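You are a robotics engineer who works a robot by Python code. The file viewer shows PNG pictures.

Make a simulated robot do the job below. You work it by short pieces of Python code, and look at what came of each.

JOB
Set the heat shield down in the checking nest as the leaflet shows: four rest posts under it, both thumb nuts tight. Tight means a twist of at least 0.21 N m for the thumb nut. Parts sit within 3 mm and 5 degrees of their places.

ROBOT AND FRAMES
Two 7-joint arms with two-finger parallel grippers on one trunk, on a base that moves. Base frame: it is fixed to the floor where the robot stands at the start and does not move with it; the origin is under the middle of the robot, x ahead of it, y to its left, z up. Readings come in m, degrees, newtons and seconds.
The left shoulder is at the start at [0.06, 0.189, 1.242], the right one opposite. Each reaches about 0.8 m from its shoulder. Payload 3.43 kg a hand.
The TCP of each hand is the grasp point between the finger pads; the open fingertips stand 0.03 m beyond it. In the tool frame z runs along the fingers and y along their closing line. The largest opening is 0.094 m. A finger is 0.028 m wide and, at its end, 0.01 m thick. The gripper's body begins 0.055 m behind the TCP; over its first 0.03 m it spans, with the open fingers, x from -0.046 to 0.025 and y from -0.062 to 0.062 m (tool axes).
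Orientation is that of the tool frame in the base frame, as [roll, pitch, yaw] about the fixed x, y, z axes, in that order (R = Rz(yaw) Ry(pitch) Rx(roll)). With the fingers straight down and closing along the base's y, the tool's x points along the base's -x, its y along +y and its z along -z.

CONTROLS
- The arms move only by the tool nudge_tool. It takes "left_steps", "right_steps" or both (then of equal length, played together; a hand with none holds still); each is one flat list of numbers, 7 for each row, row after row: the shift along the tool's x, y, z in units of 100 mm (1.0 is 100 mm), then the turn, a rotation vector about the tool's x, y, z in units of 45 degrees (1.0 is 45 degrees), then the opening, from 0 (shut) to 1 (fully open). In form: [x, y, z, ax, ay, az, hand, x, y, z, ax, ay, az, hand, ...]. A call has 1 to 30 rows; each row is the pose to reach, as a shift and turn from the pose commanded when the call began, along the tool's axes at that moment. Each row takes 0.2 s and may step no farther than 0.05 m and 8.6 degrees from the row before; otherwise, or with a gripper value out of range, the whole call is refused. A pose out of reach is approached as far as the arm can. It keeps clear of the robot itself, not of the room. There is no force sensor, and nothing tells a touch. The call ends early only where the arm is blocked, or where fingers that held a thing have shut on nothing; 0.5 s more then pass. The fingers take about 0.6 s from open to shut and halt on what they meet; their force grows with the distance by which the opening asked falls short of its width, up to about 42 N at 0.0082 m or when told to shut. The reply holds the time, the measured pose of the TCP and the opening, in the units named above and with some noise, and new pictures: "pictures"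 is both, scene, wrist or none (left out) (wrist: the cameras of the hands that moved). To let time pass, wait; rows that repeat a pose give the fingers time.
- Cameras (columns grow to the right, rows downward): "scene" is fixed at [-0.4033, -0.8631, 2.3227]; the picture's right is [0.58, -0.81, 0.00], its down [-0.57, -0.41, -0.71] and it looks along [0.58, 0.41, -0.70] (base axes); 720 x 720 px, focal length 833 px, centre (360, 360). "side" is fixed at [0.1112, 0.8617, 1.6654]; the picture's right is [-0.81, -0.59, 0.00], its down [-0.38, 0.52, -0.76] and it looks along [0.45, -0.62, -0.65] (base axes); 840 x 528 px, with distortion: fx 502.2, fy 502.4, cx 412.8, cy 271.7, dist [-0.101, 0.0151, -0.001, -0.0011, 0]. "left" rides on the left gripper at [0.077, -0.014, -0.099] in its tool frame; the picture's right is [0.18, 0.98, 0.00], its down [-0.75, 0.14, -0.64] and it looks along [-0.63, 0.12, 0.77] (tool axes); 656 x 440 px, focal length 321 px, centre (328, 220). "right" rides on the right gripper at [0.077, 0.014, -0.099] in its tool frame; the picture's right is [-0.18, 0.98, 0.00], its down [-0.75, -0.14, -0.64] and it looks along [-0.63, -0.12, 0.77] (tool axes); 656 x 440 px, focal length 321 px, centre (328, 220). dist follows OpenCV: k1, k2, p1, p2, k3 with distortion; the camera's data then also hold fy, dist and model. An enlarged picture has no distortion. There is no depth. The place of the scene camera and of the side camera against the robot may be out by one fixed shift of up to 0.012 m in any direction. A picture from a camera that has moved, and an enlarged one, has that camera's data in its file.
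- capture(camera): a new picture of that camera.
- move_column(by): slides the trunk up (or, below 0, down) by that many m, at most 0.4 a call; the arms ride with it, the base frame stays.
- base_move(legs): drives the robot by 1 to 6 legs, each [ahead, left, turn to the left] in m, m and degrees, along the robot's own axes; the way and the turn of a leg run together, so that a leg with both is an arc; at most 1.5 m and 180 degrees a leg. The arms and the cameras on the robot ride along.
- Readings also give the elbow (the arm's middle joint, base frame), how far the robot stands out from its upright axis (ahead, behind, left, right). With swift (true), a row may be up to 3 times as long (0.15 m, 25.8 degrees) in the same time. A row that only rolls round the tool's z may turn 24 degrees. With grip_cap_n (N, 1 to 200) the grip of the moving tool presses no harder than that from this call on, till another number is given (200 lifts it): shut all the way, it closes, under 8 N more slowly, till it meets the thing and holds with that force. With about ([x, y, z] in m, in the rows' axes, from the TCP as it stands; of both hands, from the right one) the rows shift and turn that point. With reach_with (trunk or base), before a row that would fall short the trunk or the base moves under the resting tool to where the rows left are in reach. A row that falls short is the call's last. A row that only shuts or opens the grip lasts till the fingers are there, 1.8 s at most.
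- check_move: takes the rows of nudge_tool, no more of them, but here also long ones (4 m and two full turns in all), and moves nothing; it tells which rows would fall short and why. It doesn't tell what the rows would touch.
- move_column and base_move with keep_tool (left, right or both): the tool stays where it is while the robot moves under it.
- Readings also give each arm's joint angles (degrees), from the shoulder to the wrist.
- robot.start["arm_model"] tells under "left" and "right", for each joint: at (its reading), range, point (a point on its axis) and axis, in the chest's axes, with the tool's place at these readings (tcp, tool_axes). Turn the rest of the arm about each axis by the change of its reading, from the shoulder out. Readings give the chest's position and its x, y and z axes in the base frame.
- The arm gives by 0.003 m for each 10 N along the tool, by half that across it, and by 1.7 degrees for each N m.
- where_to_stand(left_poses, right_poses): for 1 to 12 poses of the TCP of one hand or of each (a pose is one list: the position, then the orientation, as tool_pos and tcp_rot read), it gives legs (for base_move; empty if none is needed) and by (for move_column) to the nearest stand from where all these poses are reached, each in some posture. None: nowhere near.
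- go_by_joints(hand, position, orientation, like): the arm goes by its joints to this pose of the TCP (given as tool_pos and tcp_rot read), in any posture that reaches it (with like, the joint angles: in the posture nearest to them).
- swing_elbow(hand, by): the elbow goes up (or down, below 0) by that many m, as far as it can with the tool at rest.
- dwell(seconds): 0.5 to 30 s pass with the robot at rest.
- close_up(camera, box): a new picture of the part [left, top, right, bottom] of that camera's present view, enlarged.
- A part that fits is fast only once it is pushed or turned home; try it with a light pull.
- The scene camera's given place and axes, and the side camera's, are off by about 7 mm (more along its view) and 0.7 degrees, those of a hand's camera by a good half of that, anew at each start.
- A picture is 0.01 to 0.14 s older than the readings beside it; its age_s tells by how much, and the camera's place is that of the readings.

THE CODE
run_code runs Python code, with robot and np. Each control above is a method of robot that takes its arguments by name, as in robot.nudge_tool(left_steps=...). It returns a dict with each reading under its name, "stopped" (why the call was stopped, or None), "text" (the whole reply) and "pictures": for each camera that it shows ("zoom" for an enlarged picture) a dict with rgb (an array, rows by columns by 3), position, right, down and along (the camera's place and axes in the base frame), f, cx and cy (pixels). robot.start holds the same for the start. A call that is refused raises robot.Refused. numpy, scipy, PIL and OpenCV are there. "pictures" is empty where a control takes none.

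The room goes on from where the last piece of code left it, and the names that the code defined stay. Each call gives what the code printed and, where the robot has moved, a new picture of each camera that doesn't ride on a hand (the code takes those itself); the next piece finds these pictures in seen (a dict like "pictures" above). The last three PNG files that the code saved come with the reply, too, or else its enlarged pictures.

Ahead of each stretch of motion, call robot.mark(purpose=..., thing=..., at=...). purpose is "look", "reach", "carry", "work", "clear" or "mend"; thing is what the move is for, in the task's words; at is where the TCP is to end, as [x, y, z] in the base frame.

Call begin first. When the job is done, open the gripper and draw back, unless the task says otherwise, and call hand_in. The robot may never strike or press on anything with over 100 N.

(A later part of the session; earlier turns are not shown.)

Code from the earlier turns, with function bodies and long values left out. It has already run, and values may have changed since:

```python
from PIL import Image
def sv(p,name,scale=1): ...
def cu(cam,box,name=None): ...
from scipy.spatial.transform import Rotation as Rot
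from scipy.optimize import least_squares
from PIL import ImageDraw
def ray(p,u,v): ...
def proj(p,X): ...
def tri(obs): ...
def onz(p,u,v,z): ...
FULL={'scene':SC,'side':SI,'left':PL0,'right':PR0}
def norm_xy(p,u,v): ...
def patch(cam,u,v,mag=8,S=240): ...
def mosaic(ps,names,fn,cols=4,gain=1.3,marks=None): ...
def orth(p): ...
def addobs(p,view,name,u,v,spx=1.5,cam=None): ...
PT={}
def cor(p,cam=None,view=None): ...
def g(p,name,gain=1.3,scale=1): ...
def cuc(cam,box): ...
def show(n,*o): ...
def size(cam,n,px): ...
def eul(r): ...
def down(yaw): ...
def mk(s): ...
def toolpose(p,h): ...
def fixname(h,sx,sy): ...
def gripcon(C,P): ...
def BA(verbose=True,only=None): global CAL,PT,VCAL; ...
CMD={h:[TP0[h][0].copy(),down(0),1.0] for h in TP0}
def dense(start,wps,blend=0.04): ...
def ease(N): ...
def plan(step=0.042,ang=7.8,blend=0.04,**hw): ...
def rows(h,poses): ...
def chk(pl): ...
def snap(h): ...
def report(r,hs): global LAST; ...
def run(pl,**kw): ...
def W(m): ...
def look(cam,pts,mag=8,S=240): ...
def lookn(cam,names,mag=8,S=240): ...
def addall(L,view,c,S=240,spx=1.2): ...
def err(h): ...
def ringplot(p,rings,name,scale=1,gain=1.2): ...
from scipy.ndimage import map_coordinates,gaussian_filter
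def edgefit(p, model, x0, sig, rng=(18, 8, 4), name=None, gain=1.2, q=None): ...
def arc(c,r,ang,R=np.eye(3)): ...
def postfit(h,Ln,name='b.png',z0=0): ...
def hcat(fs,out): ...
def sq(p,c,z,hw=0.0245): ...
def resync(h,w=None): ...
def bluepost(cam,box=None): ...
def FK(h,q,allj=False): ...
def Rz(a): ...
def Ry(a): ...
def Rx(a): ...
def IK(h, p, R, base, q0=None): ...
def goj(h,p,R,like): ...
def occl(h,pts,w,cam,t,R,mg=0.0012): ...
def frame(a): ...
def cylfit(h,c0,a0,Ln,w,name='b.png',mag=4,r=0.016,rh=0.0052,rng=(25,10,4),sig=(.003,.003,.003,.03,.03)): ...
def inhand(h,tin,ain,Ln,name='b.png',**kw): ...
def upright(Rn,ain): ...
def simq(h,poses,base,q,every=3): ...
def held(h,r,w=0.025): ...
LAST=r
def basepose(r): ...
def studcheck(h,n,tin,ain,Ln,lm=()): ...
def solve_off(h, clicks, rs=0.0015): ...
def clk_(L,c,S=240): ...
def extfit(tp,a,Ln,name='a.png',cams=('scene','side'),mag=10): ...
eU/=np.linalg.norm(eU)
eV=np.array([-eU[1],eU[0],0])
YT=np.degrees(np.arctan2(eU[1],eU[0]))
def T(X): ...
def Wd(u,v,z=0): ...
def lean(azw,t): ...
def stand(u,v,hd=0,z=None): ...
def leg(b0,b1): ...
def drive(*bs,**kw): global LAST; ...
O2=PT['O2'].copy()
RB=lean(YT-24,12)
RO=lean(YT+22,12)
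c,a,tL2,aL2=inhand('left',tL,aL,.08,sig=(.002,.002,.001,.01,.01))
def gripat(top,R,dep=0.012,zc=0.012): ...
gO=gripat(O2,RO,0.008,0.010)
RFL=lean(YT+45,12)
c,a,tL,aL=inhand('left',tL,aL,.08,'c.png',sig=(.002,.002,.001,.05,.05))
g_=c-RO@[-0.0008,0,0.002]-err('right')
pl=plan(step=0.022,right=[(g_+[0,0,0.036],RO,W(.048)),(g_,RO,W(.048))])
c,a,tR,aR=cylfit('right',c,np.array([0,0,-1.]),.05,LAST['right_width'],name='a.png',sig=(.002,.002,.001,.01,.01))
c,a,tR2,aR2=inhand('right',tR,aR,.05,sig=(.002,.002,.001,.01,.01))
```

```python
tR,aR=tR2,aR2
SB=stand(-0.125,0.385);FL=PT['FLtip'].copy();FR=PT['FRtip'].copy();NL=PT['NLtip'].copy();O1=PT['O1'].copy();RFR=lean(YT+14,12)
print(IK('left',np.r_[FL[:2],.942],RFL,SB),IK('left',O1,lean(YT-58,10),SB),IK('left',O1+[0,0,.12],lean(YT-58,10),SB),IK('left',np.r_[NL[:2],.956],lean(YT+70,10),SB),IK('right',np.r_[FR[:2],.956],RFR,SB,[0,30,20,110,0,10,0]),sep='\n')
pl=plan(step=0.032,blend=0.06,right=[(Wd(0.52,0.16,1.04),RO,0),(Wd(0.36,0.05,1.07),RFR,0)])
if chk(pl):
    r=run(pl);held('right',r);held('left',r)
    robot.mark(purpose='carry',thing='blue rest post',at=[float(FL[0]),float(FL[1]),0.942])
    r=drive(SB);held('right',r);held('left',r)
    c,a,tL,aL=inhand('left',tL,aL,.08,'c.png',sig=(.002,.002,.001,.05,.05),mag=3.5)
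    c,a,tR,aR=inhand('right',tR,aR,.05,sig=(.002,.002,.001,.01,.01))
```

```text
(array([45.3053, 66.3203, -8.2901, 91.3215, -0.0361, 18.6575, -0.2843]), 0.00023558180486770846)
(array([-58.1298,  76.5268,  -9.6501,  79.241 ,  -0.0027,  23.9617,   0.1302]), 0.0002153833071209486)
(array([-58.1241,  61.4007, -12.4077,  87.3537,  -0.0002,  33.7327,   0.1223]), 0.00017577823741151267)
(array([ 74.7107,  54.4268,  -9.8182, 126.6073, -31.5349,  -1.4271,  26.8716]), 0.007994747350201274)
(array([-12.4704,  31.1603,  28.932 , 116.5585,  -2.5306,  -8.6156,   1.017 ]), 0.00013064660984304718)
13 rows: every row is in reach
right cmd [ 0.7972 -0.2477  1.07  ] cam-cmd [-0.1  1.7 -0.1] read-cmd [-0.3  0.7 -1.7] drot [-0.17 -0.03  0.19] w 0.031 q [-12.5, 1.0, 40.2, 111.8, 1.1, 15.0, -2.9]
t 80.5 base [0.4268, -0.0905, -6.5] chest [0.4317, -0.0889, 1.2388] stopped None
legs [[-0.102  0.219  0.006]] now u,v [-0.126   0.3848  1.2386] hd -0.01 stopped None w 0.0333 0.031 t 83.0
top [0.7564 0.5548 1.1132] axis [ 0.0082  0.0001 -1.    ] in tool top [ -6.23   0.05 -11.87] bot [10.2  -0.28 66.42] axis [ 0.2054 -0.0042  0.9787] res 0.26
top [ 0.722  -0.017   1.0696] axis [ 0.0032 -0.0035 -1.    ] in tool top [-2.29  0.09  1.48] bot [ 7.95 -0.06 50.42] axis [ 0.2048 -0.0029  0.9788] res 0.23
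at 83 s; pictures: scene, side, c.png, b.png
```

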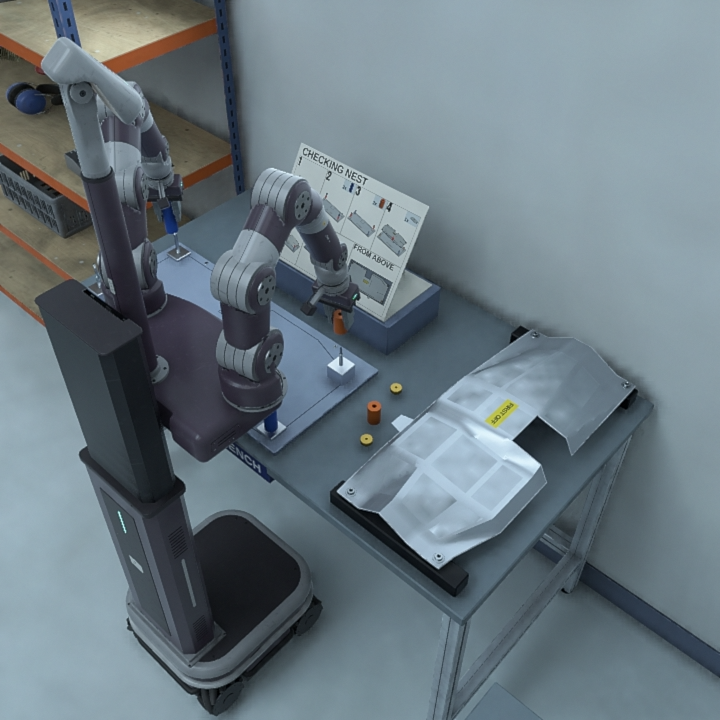

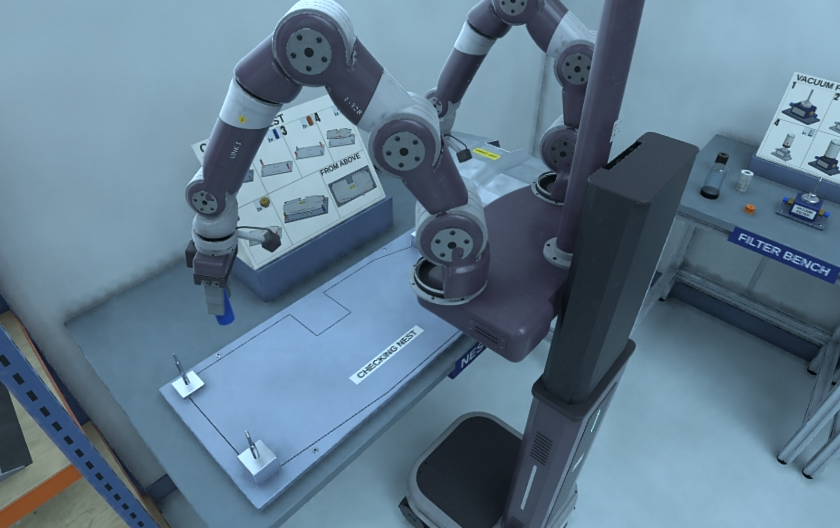

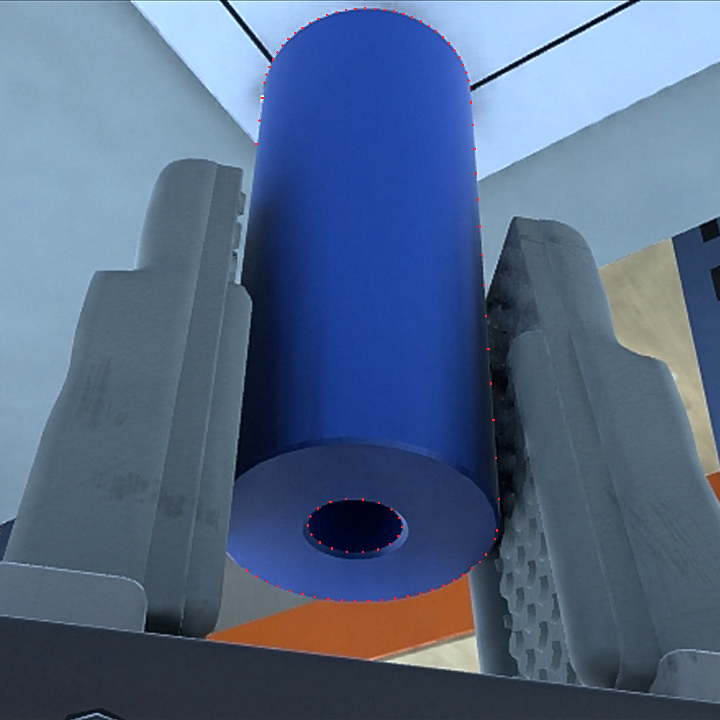

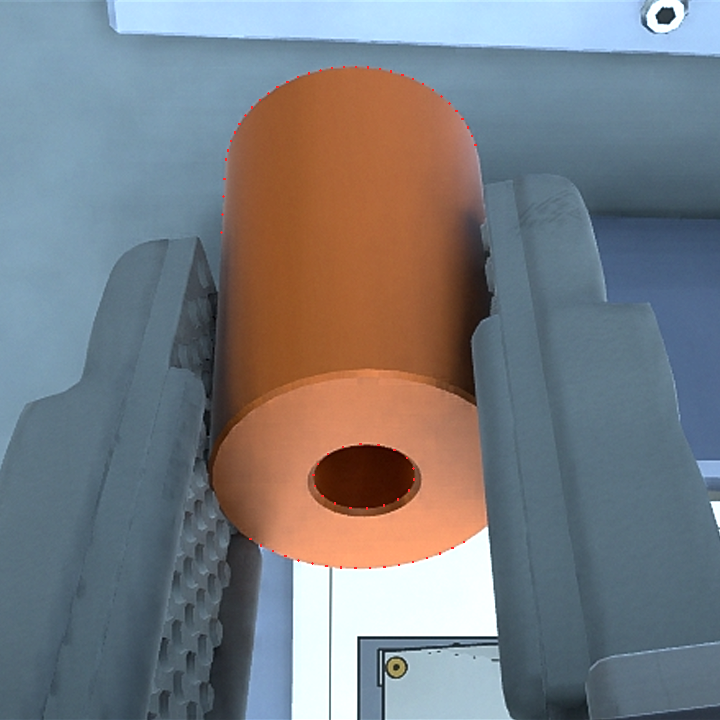

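```python
def multifit(items,x0,sig,rng=(18,8,4),name=None,gain=1.2):
    # items: list of (patch, model)
    x=np.array(x0,float);x0=x.copy();Q=[cor(p) for p,m in items];I=[gaussian_filter(np.log(p['rgb'].astype(float)+15),(1.2,1.2,0)) for p,m in items]
    for Rg in rng:
        D=[]
        for q,img,(p,model) in zip(Q,I,items):
            A,Tn=model(x);a=proj(q,A);tn=proj(q,A+Tn*1e-4)-a;tn/=np.linalg.norm(tn,axis=1)[:,None];n=np.c_[tn[:,1],-tn[:,0]]
            ss=np.arange(-Rg,Rg+.01,.25);pp=a[:,None]+ss[None,:,None]*n[:,None]
            v=np.stack([map_coordinates(img[...,c],[pp[...,1]-.5,pp[...,0]-.5],order=1,mode='nearest') for c in range(3)],-1)
            if p.get('chroma'): v=v-0.8*v.mean(-1,keepdims=True)
            gr=np.linalg.norm(v[:,8:]-v[:,:-8],axis=2);j=gr.argmax(1);D.append((a+ss[4:-4][j][:,None]*n,n,np.minimum(1,gr.max(1)/np.median(gr.max(1)))))
        s=least_squares(lambda y:np.concatenate([w*((proj(q,m(y)[0])-e)*n).sum(1) for q,(p,m),(e,n,w) in zip(Q,items,D)]+[(y-x0)/sig*3]),x,x_scale=1e-3,loss='cauchy',f_scale=2.0);x=s.x
    res=np.median(np.abs(s.fun[:-len(x)]))
    if name:
        fs=[]
        for i,(q,(p,model)) in enumerate(zip(Q,items)):
            im=Image.fromarray(np.clip(p['rgb']*float(gain),0,255).astype(np.uint8));d=ImageDraw.Draw(im)
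            for u,v in proj(q,model(x)[0]): d.ellipse([u-1.2,v-1.2,u+.2,v+.2],fill=(40,255,40))
            im.save(f'm{i}_.png');fs.append(f'm{i}_.png')
        hcat(fs,name)
    return x,res
def extpost(h,c0,a0,Ln,cams=('scene','side'),name='a.png',r=0.016):
    t,R=toolpose(FULL[h],h);items=[];F0=frame(a0)
    for cn in cams:
        q=cor(snap(cn));cam=q['position'];mag=min(11,4500*((c0-cam)@q['along'])/q['f'])
        p=look(cn,[c0+a0*Ln*.8],mag=mag,S=560)[0];p['chroma']=1
        cl=F0.T@(cam-c0);b0=np.degrees(np.arctan2(cl[1],cl[0]));ph_=np.degrees(np.arccos(r/np.hypot(*cl[:2])))
        def full(x,b0=b0,ph_=ph_):
            F=Rot.from_rotvec([x[3],x[4],0]).as_matrix()@F0;ax=F[:,2];c=c0+a0*Ln+x[:3]-ax*Ln
            parts=[arc(c+ax*0.0003,r-.0003,b0+np.arange(ph_+8,360-ph_-8,8),F),arc(c+ax*(Ln-0.0006),r,b0+np.arange(-ph_+4,ph_-3,6),F)]
            for s in(1,-1):
                b=arc(c,r,np.array([b0+s*ph_]),F)[0][0];zz=np.linspace(0.003,Ln-0.003,18);parts.append((b+zz[:,None]*ax,np.tile(ax,(18,1))))
            return np.vstack([a for a,b in parts]),np.vstack([b for a,b in parts])
        ok=~occl(h,full(np.zeros(5))[0],LAST[h+'_width'],cam,t,R)
        items.append((p,lambda x,full=full,ok=ok:tuple(z[ok] for z in full(x))))
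    x,res=multifit(items,np.zeros(5),np.array([.004,.004,.002,.004,.004]),name=name)
    b=c0+a0*Ln+x[:3];a=Rot.from_rotvec([x[3],x[4],0]).apply(a0);print('ext shift',np.round(x[:3]*1000,1),'axis',a,'res',round(res,2));return b,a
RL=upright(CMD['left'][1],aL);bL=tL+.08*aL;tg=FL+[0,0,0.007]-RL@bL
pl=plan(step=0.028,left=[(tg+[0,0,0.035],RL,0),(tg,RL,0)])
if chk(pl): r=run(pl)
c,a,tL,aL=inhand('left',tL,aL,.08,'c.png',sig=(.002,.002,.001,.02,.02),mag=3.5)
b,a=extpost('left',c,a,.08);print((b-FL)*1000)
```

```text
8 rows: every row is in reach
left cmd [0.8284 0.6382 1.0382] cam-cmd [ 0.3 -0.4  0.5] read-cmd [ 1.1 -0.3 -0.1] drot [ 0.01  0.05 -0.05] w 0.0333 q [45.2, 48.1, 1.0, 90.3, -0.6, 28.8, 0.1]
t 84.9 base [0.352, 0.1398, -6.5] chest [0.355, 0.1418, 1.2391] stopped None
top [0.8315 0.64   1.0518] axis [ 0.0001  0.0012 -1.    ] in tool top [ -6.1    0.01 -12.02] bot [10.23 -0.3  66.29] axis [ 0.2041 -0.0039  0.9789] res 0.31
ext shift [-3.4 -0.3  0. ] axis [-0.0009 -0.0004 -1.    ] res 0.31
[-3.1319 -0.7116  7.659 ]
at 85 s; pictures: scene, side, c.png, a.png
```

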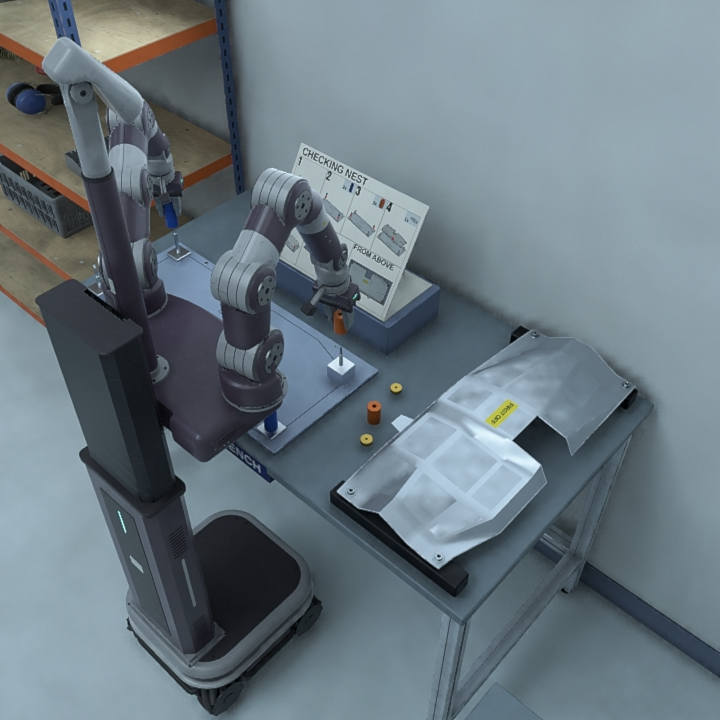

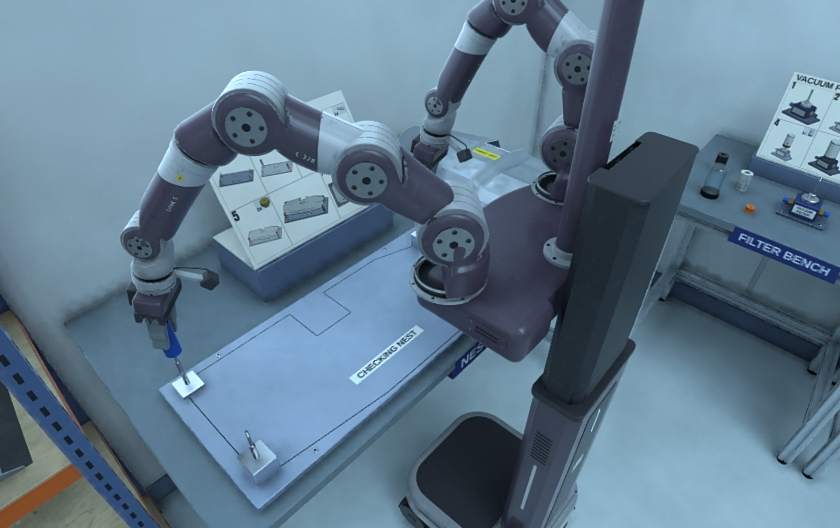

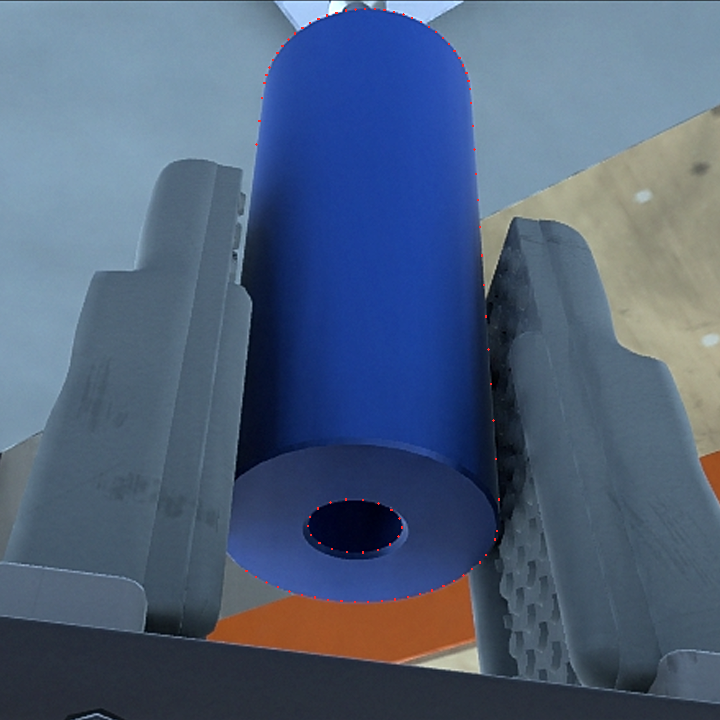

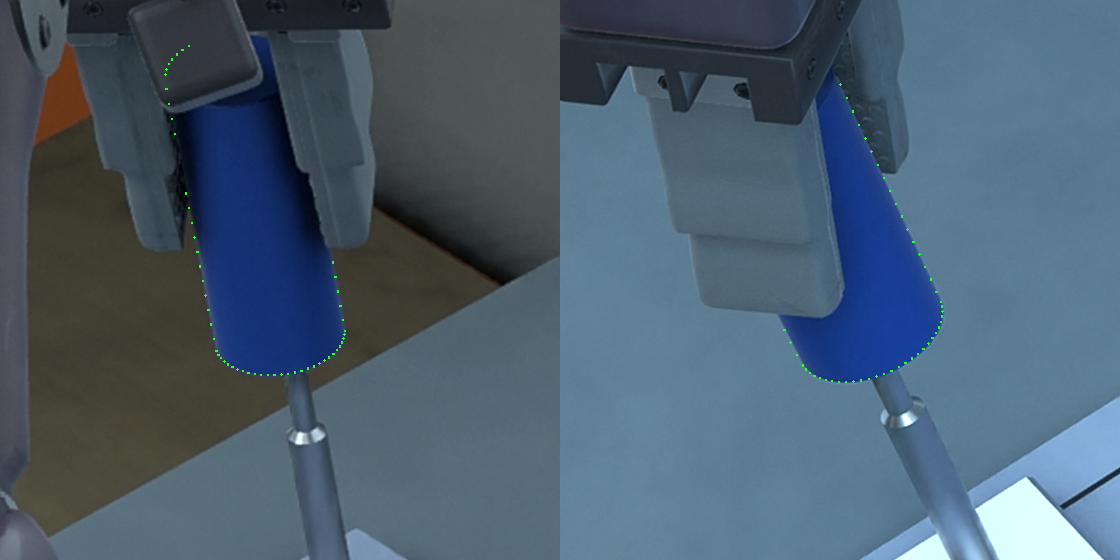

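```python
def slide(h,d,total,first,press=0.0015):
    p0,R,_=CMD[h];e0=err(h);d=np.r_[d[:2],0]
    zs=[(.7,.0005),(1,.002),(1,.005),(1,.010)]+[(1,z) for z in np.linspace(.010,first,int(np.ceil((first-.010)/.0075))+1)[1:]]
    run({h:[[p0+d*f+[0,0,-z],R,0] for f,z in zs]})
    de=(err(h)-e0)*1000;print('give',de);return p0+d,e0,de
def home(h,p1,total,press=0.0015):
    R=CMD[h][1];pl=plan(step=0.012,**{h:[(p1-[0,0,total+press],R,0)]});return run(pl)
tot=b[2]-0.874
p1,e0,de=slide('left',FL-b,tot,0.042)
c,a,t2,a2=inhand('left',tL,aL,.08,'c.png',sig=(.002,.002,.002,.02,.02),mag=3.5)
assert abs(de[2])<2 and np.linalg.norm(t2-tL)<0.0015
b,a=extpost('left',c+[-.0034,-.0003,0],a,.08);print((b-FL)*1000)
assert np.linalg.norm((b-FL)[:2])<0.0015
r=home('left',p1,tot)
c,a,t2,a2=inhand('left',tL,aL,.08,'c.png',sig=(.002,.002,.002,.02,.02),mag=3.5)
b,a=extpost('left',c+[-.0034,-.0003,0],a,.08);print((b-FL)*1000,b)
```

```text
left cmd [0.8315 0.639  0.9962] cam-cmd [ 0.2 -0.8  0.2] read-cmd [-0.4 -0.7 -0.6] drot [-0.03  0.1  -0.14] w 0.0332 q [45.0, 52.8, 2.9, 88.0, -0.8, 24.4, 0.5]
t 87.2 base [0.3521, 0.1398, -6.5] chest [0.3552, 0.1419, 1.2391] stopped None
give [-0.0895 -0.4631 -0.298 ]
top [0.8346 0.6404 1.0093] axis [ 0.0079  0.0092 -0.9999] in tool top [ -6.16   0.05 -11.82] bot [ 9.22 -0.15 66.69] axis [ 0.1922 -0.0025  0.9813] res 0.26
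ext shift [-0.6 -0.5  0.4] axis [ 0.0075  0.0076 -0.9999] res 0.51
[  0.0326  -0.2205 -34.4796]
left cmd [0.8315 0.639  0.9389] cam-cmd [ 0.2 -0.9  3.6] read-cmd [ 0.1 -0.4  2.4] drot [ 0.2  -0.05 -0.07] w 0.0332 q [45.1, 59.7, 5.0, 83.9, -0.8, 19.3, 0.5]
t 89.0 base [0.3521, 0.1398, -6.5] chest [0.3544, 0.141, 1.2386] stopped None
top [0.8342 0.64   0.9556] axis [ 0.0053  0.011  -0.9999] in tool top [ -5.85   0.   -12.14] bot [ 9.95 -0.07 66.28] axis [ 0.1975 -0.0009  0.9803] res 0.22
ext shift [ 0.3  0.  -0.2] axis [ 0.0048  0.0082 -1.    ] res 0.5
[  0.3436   0.1064 -88.7319] [0.8316 0.6406 0.8754]
at 89 s; pictures: scene, side, c.png, a.png
```

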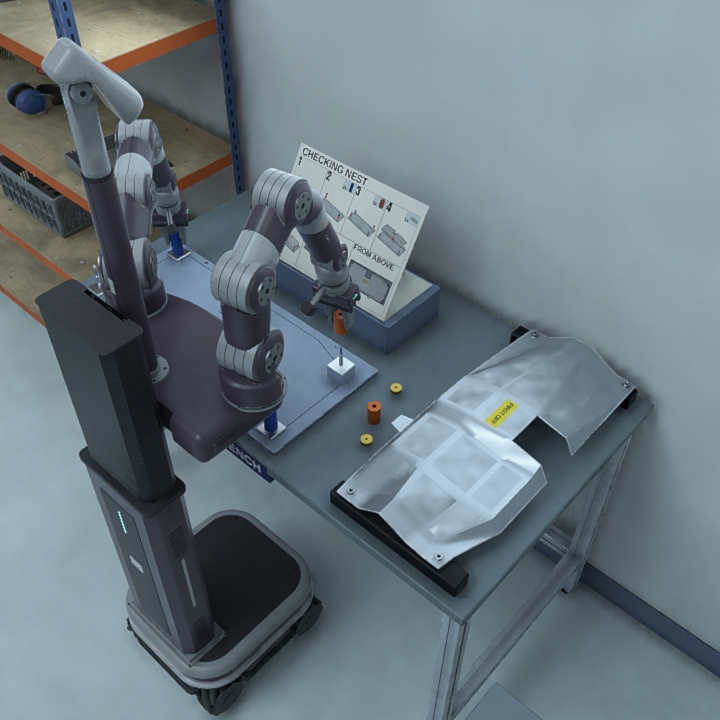

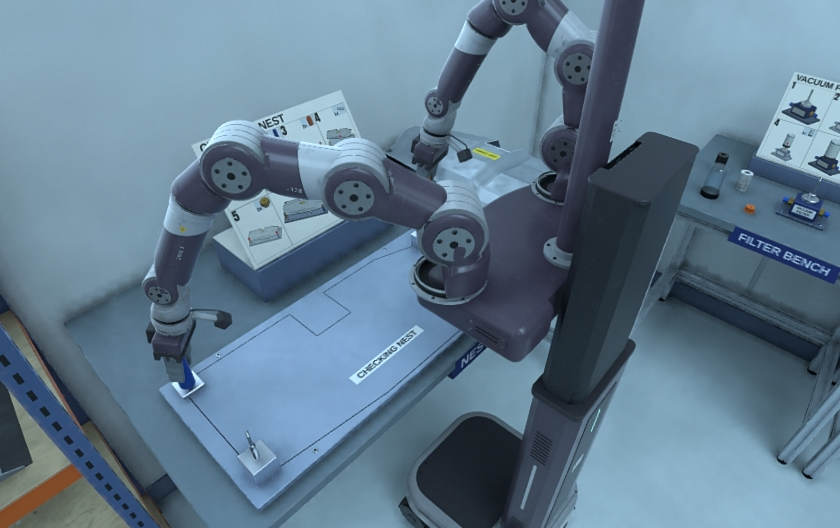

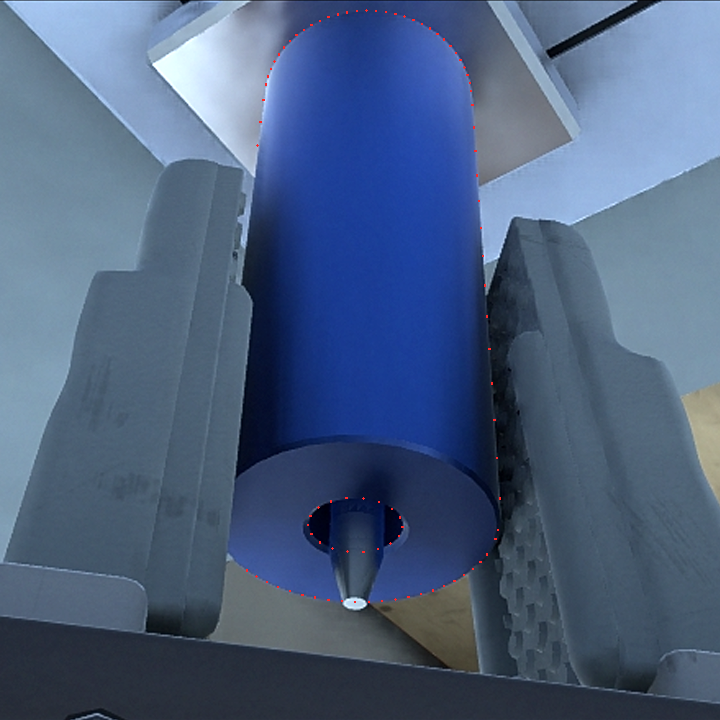

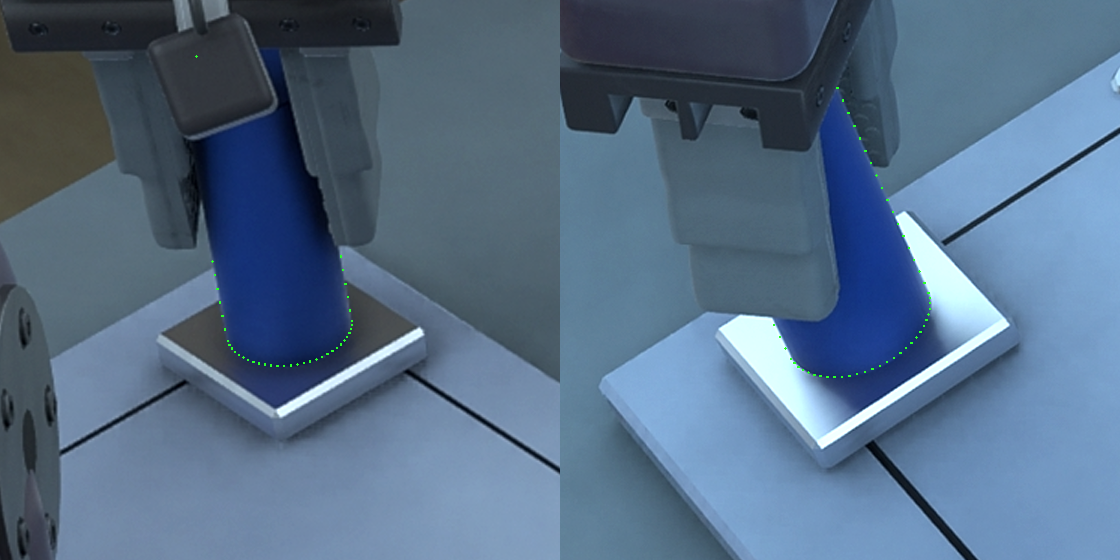

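```python
def release_plan(h,w,wps,up=0.0025,other=None,**kw):
    p0,R0,_=CMD[h];p1=p0+[0,0,up];keep=CMD[h];CMD[h]=[p1,R0,w]
    pl=plan(**kw,**{h:wps},**(other or {}));CMD[h]=keep
    pl[h]=[[p1,R0,0],[p1,R0,w]]+pl[h]
    for o in (other or {}): pl[o]=[list(CMD[o]),list(CMD[o])]+pl[o]
    return pl
RR=upright(CMD['right'][1],aR);bR=tR+.05*aR;tg=FR+[0,0,0.007]-RR@bR
parkL=Wd(0.27,0.53,1.06)
robot.mark(purpose='clear',thing='blue rest post',at=[float(x) for x in parkL])
p0,R0,_=CMD['left']
pl=release_plan('left',W(.052),[(p0+[-0.003,-0.003,0.10],R0,W(.052)),(parkL,lean(YT-35,8),W(.052))],other={'right':[(tg,RR,0)]})
if chk(pl): r=run(pl)
c,a,tR,aR=inhand('right',tR,aR,.05,'c.png',sig=(.002,.002,.001,.02,.02))
b,a=extpost('right',c,a,.05,cams=('scene',));print((b-FR)*1000)
L=lookn('right',['sFR','N2','O1','nt4'],mag=4);LL=lookn('left',['FRtip','sFR','N2','O1'],mag=5)
mosaic(list(L.values())+list(LL.values()),list(L)+list(LL),'b.png',4)
sv(FULL['right'],'r_.png');sv(FULL['left'],'l_.png');hcat(['r_.png','l_.png'],'c.png')
```

```text
17 rows: every row is in reach
left cmd [0.762  0.2394 1.06  ] cam-cmd [ 0.  -1.1  0.9] read-cmd [ 0.5 -0.9  0.1] drot [-0.28 -0.1  -0.  ] w 0.0514 q [-4.9, 19.4, 15.8, 121.4, 14.7, 16.8, -44.0]
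right cmd [ 0.7176 -0.0183  1.0221] cam-cmd [-0.4 -0.7 -0.8] read-cmd [-0.9 -2.1 -2.9] drot [-0.22 -0.32  0.05] w 0.031 q [-12.6, 7.1, 45.0, 109.4, 2.2, 6.4, -3.9]
t 93.8 base [0.352, 0.1398, -6.5] chest [0.3531, 0.1398, 1.2383] stopped None
top [ 0.7196 -0.0186  1.0204] axis [ 0.0083 -0.0039 -1.    ] in tool top [-2.15  0.11  1.32] bot [ 7.96 -0.06 50.29] axis [ 0.2022 -0.0034  0.9793] res 0.27
ext shift [-0.9 -0.1 -0.3] axis [ 0.0083 -0.0039 -1.    ] res 0.42
[-1.0342 -1.064   6.0351]
at 94 s; pictures: scene, side, a.png, b.png, c.png
```

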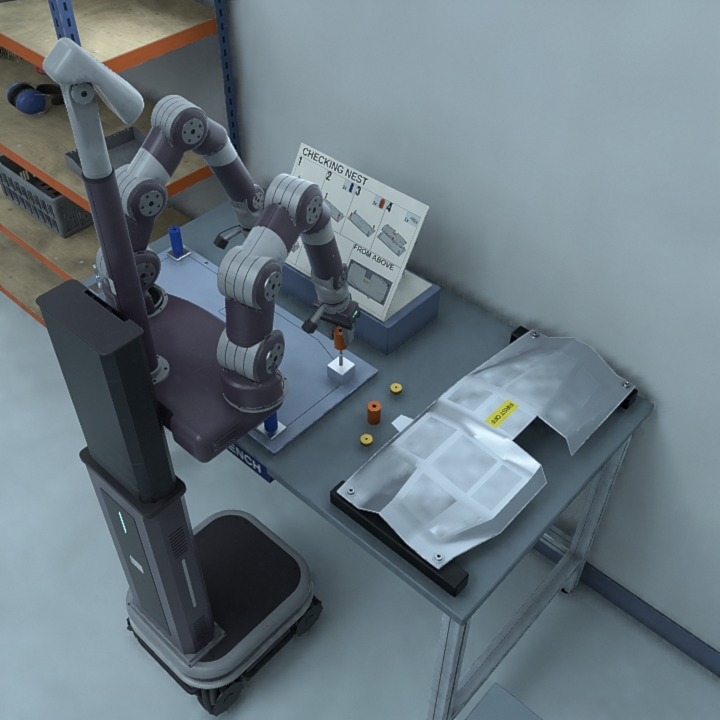

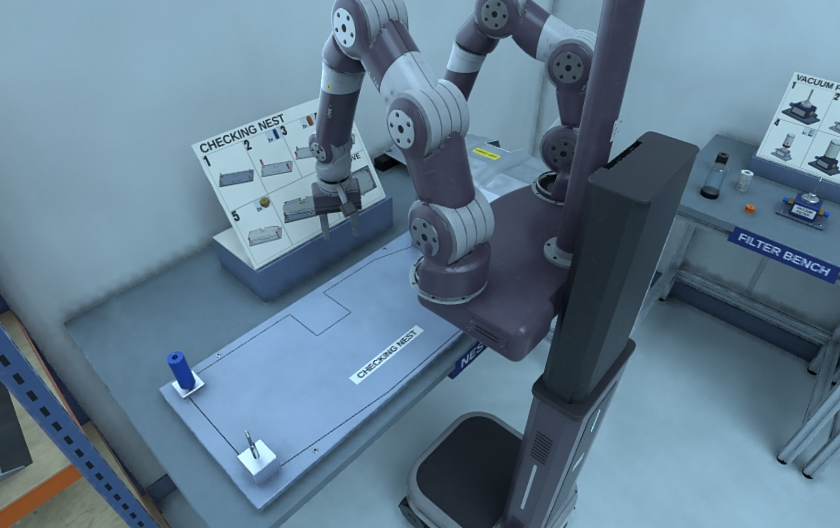

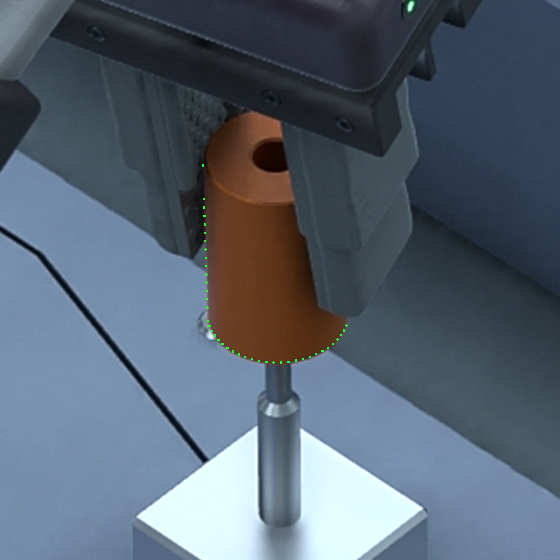

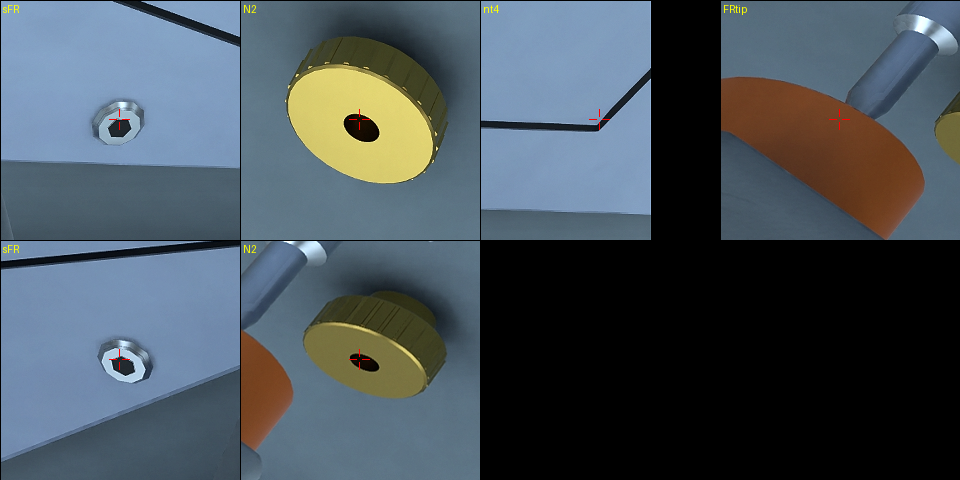

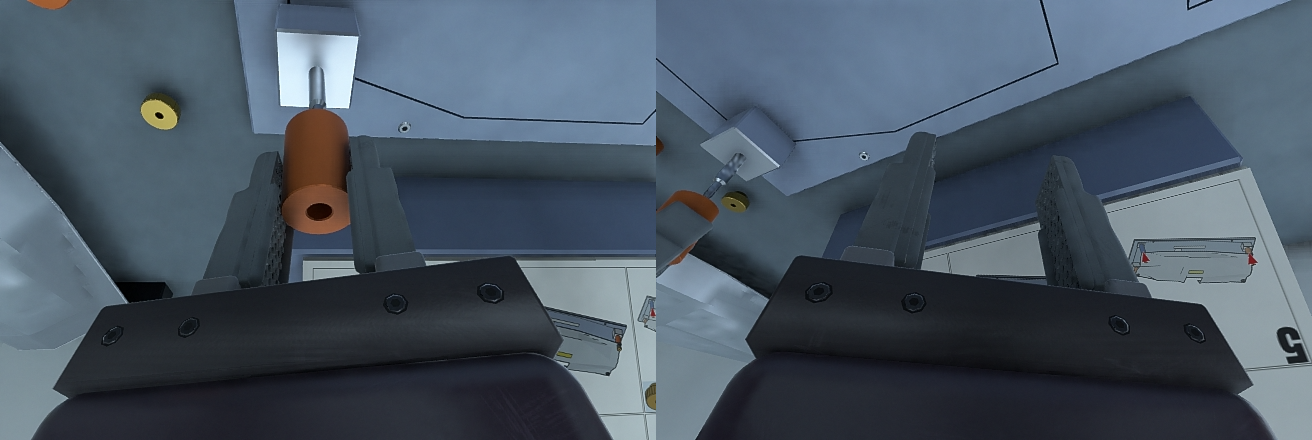

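```python
x=solve_off('right',clk_(L,{'sFR':(119.5,128),'N2':(361.5,128),'nt4':(598,128)}))
t,R=toolpose(FULL['right'],'right');bR=tR+.05*aR;b2=t+x[:3]+Rot.from_rotvec(x[3:]).apply(R@bR);print((b2-FR)*1000)
bm=(b+b2)/2;b0=CMD['right'][0]+CMD['right'][1]@bR
Rc=Rot.from_rotvec(0.7*np.cross(a,[0,0,-1])).as_matrix()
nrm=Rz(basepose(LAST)[2]-LAST['right_joint angles'][0])[:,1]
dy=min(np.arange(-5,5,.1),key=lambda y:abs(nrm@(Rz(y)@Rc@CMD['right'][1])[:,2]));print('yaw',dy)
Rn=Rz(dy)@Rc@CMD['right'][1];d=np.r_[(FR-bm)[:2],0];e0=err('right');p0=b0-Rn@bR;p1=p0+d;tot=bm[2]-0.9048
r=run({'right':[[p0+d*f-[0,0,z],Rn,0] for f,z in[(.7,.0005),(1,.002),(1,.005),(1,.01),(1,.017),(1,.025),(1,.033),(1,.04)]]})
de=(err('right')-e0)*1000;print(de)
c,a,t2,a2=inhand('right',tR,aR,.05,'c.png',sig=(.002,.002,.002,.02,.02))
assert abs(de[2])<2 and np.linalg.norm(t2-tR)<0.0015
r=home('right',p1,tot)
c,a,t2,a2=inhand('right',tR,aR,.05,'c.png',sig=(.002,.002,.002,.02,.02))
b,a=extpost('right',c+x[:3],a,.05,cams=('scene',));print((b-FR)*1000,b)
```

```text
offset mm [-1.3  0.1 -0.9] deg [-0.02  0.01  0.01] res [ 0.  -0.2  0.   0.1 -0.1 -0.1]
[-1.4726 -0.8267  5.4442]
yaw -3.4000000000000057
right cmd [ 0.7191 -0.0174  0.9821] cam-cmd [ 0.1 -1.2  0.2] read-cmd [-0.5 -1.  -2.4] drot [ 0.06 -0.13  0.05] w 0.031 q [-12.9, 11.7, 51.8, 102.7, -0.6, 2.1, 2.6]
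t 95.9 base [0.352, 0.1398, -6.5] chest [0.354, 0.1397, 1.2408] stopped None
[ 0.4309 -0.5194  0.9971]
top [ 0.7216 -0.0183  0.9813] axis [-0.002   0.0038 -1.    ] in tool top [-2.25  0.1   1.42] bot [ 7.93 -0.07 50.37] axis [ 0.2035 -0.0034  0.9791] res 0.23
right cmd [ 0.7191 -0.0174  0.9556] cam-cmd [-0.   0.2  1. ] read-cmd [ 0.3 -1.5 -1.1] drot [ 0.05 -0.23  0.  ] w 0.031 q [-12.8, 13.5, 56.0, 98.6, -0.7, 0.1, 2.6]
t 97.2 base [0.352, 0.1398, -6.5] chest [0.3536, 0.1389, 1.2354] stopped None
top [ 0.7214 -0.0169  0.9557] axis [ 0.0006  0.0036 -1.    ] in tool top [-2.11  0.11  1.26] bot [ 8.02 -0.06 50.23] axis [ 0.2027 -0.0034  0.9792] res 0.21
ext shift [ 0.5 -0.8 -0.1] axis [ 0.0009  0.0033 -1.    ] res 0.44
[  0.4903   0.4461 -59.3521] [ 0.7206 -0.0174  0.9048]
at 97 s; pictures: scene, side, c.png, a.png
```

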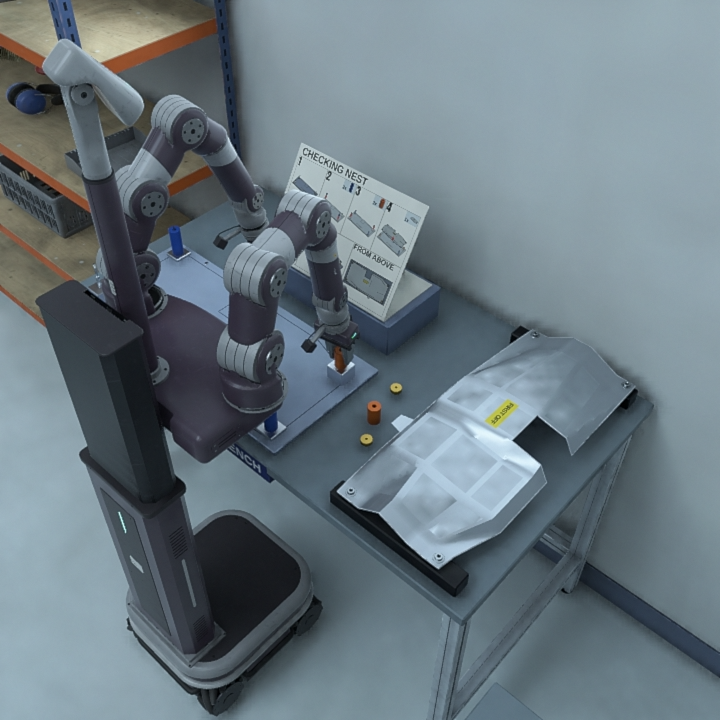

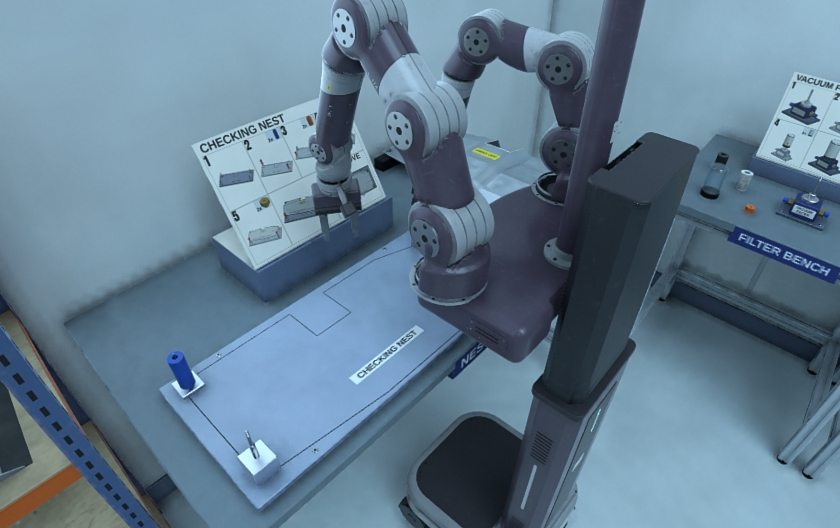

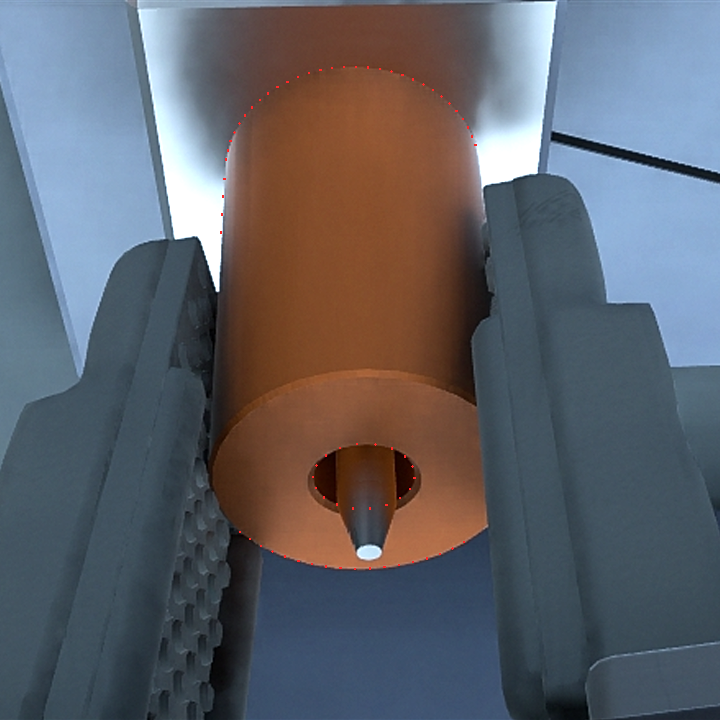

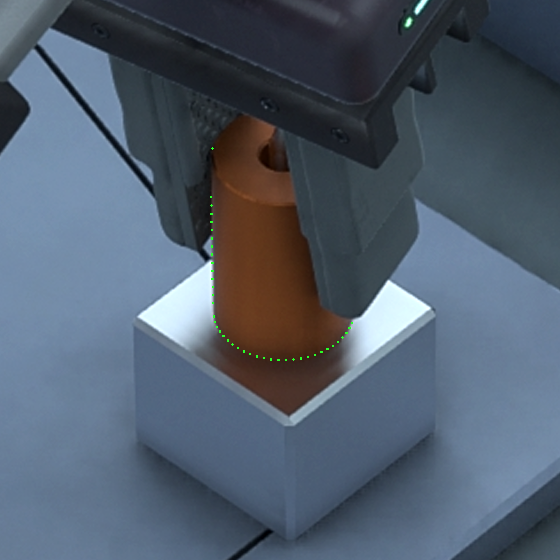

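```python
RO1=down(YT-58);gO=O1-RO1@[0,0,0.002]
robot.mark(purpose='reach',thing='orange rest post',at=[float(x) for x in gO])
p0,R0,_=CMD['right']
pr_=release_plan('right',W(.052),[(p0+[0,0,0.085],R0,W(.052)),(Wd(0.24,0.06,1.08),down(YT-20),W(.052)),(Wd(0.12,-0.11,1.08),down(YT-45),W(.052))],up=0.001)['right']
pl_=plan(left=[(Wd(0.225,0.16,1.06),RO1,W(.05)),(gO+[0,0,0.09],RO1,W(.05)),(gO+[0,0,0.05],RO1,W(.05))])['left']
def merge(**seq):
    N=max(d+len(s) for d,s in seq.values());return {h:[list(CMD[h])]*d+s+[s[-1]]*(N-d-len(s)) for h,(d,s) in seq.items()}
pl=merge(right=(0,pr_),left=(6,pl_));print(len(pr_),len(pl_),min(np.linalg.norm((a[0]-b[0])[:2]) for a,b in zip(pl['left'],pl['right'])))
if chk(pl): r=run(pl)
c,a,_,_=cylfit('left',O1,np.array([0,0,-1.]),.05,LAST['left_width'],sig=(.004,.004,.002,.003,.003),rng=(35,12,4));print((c-O1)*1000)
sv(FULL['right'],'r_.png');sv(FULL['left'],'l_.png');hcat(['r_.png','l_.png'],'c.png')
```

```text
16 14 0.2538419275331883
20 rows: every row is in reach
right cmd [ 0.5406 -0.3795  1.08  ] cam-cmd [-0.7  0.1  0.2] read-cmd [-0.4 -0.8 -2. ] drot [0.07 0.19 0.09] w 0.052 q [58.6, 10.6, 35.8, 97.2, -0.3, 36.4, -13.5]
left cmd [ 0.6616 -0.1564  0.9521] cam-cmd [-2.1  0.7  0.4] read-cmd [-1.2  0.6  0.5] drot [ 0.08 -0.17 -0.21] w 0.0514 q [-58.0, 67.4, 3.0, 64.0, -0.2, 45.4, -0.1]
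t 102.5 base [0.3521, 0.1398, -6.5] chest [0.3535, 0.1367, 1.2418] stopped None
top [ 0.6619 -0.1565  0.9007] axis [ 0.0033 -0.0024 -1.    ] in tool top [-1.75  1.66 51.89] bot [ -1.93   1.59 101.89] axis [-0.0036 -0.0015  1.    ] res 0.26
[ 0.3052 -0.0778  0.5627]
at 103 s; pictures: scene, side, b.png, c.png
```

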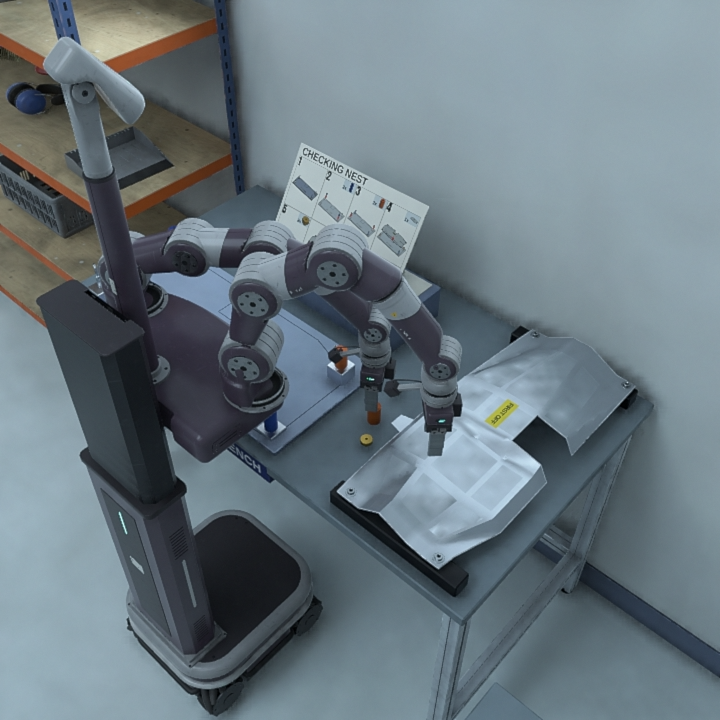

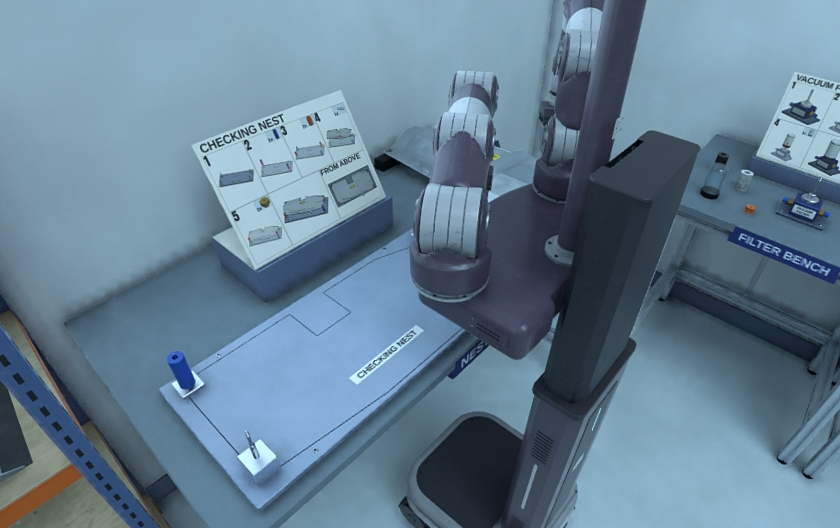

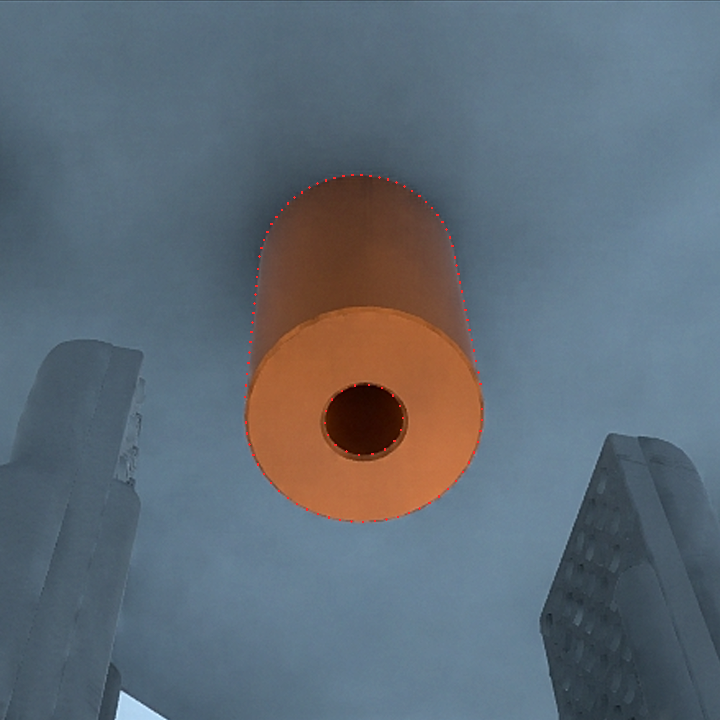

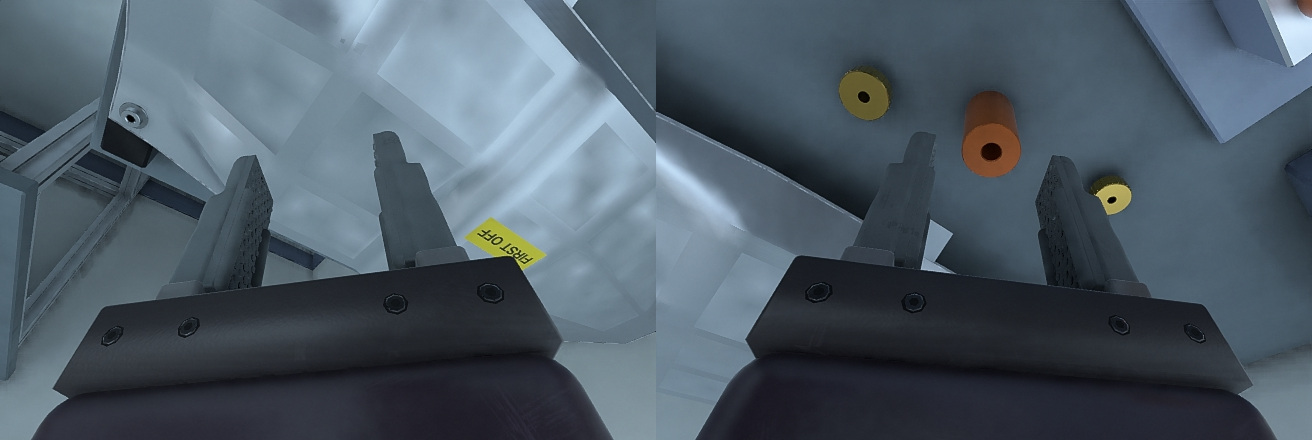

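```python
g_=c-RO1@[0,0,0.002]-err('left')
pl=plan(step=0.022,left=[(g_+[0,0,0.036],RO1,W(.048)),(g_,RO1,W(.048))]);pl['left'].append([g_,RO1,0.0])
r=run(pl);held('left',r)
c,a,tL,aL=cylfit('left',c,np.array([0,0,-1.]),.05,LAST['left_width'],name='a.png',sig=(.002,.002,.001,.01,.01))
robot.mark(purpose='carry',thing='orange rest post',at=[float(NL[0]),float(NL[1]),0.957])
bL=tL+.05*aL;RN=upright(down(YT+55),aL);tg=NL+[0,0,0.007]-RN@bL
pl=plan(step=0.04,blend=0.09,left=[(g_+[0,0,0.13],RO1,0),(Wd(0.24,0.27,1.075),down(YT-42),0),(Wd(0.27,0.62,1.075),down(YT+5),0),(tg+[0,0,0.036],RN,0),(tg,RN,0)])
pl['left']=[[g_+[0,0,0.003],RO1,0]]+pl['left']
print([tuple(np.round(T(p[0]),3).tolist()) for p in pl['left']])
if chk(pl): r=run(pl);held('left',r)
c,a,tL,aL=inhand('left',tL,aL,.05,'c.png',sig=(.002,.002,.001,.02,.02))
b,a=extpost('left',c,a,.05,cams=('side',));print((b-NL)*1000)
sv(FULL['left'],'b.png',1.5)
```

```text
left cmd [ 0.664  -0.1572  0.9022] cam-cmd [-1.1  0.2  0.3] read-cmd [-1.2 -1.5 -1.2] drot [ 0.2  -0.02 -0.18] w 0.0308 q [-57.8, 75.3, 3.1, 57.8, -0.1, 43.9, -0.3]
t 104.5 base [0.3521, 0.1398, -6.5] chest [0.3535, 0.1364, 1.2418] stopped None
top [ 0.6625 -0.1564  0.8992] axis [ 0.0021 -0.0025 -1.    ] in tool top [ 0.76 -0.11  3.34] bot [ 0.45 -0.16 53.33] axis [-0.0062 -0.0011  1.    ] res 0.15
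[(0.217, 0.125, 0.905), (0.217, 0.125, 0.913), (0.217, 0.125, 0.939), (0.218, 0.125, 0.979), (0.22, 0.139, 1.016), (0.224, 0.168, 1.041), (0.23, 0.204, 1.056), (0.235, 0.243, 1.065), (0.24, 0.282, 1.071), (0.244, 0.321, 1.074), (0.248, 0.361, 1.075), (0.251, 0.4, 1.075), (0.255, 0.44, 1.075), (0.258, 0.479, 1.075), (0.261, 0.519, 1.075), (0.263, 0.558, 1.075), (0.259, 0.598, 1.075), (0.248, 0.636, 1.075), (0.231, 0.672, 1.076), (0.208, 0.704, 1.076), (0.185, 0.737, 1.076), (0.161, 0.769, 1.077), (0.138, 0.801, 1.077), (0.115, 0.833, 1.077), (0.091, 0.865, 1.078), (0.068, 0.897, 1.077), (0.046, 0.927, 1.071), (0.038, 0.938, 1.053), (0.038, 0.938, 1.042)]
29 rows: every row is in reach
left cmd [0.5774 0.6709 1.0423] cam-cmd [-0.  -0.1  0.8] read-cmd [-1.  -0.1  0.4] drot [-0.08  0.14 -0.07] w 0.0308 q [74.1, 28.3, 18.5, 103.3, -0.4, 30.3, -18.9]
t 111.4 base [0.352, 0.1398, -6.5] chest [0.3525, 0.1398, 1.2423] stopped None
top [0.5769 0.6701 1.0397] axis [-0.0025 -0.001  -1.    ] in tool top [ 0.75 -0.11  3.32] bot [ 0.43 -0.14 53.32] axis [-0.0064 -0.0007  1.    ] res 0.18
ext shift [-2.2 -0.8 -0.4] axis [-0.0027 -0.0018 -1.    ] res 0.26
[-2.3206 -0.9739  7.4093]
at 111 s; pictures: scene, side, c.png, a.png, b.png
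```

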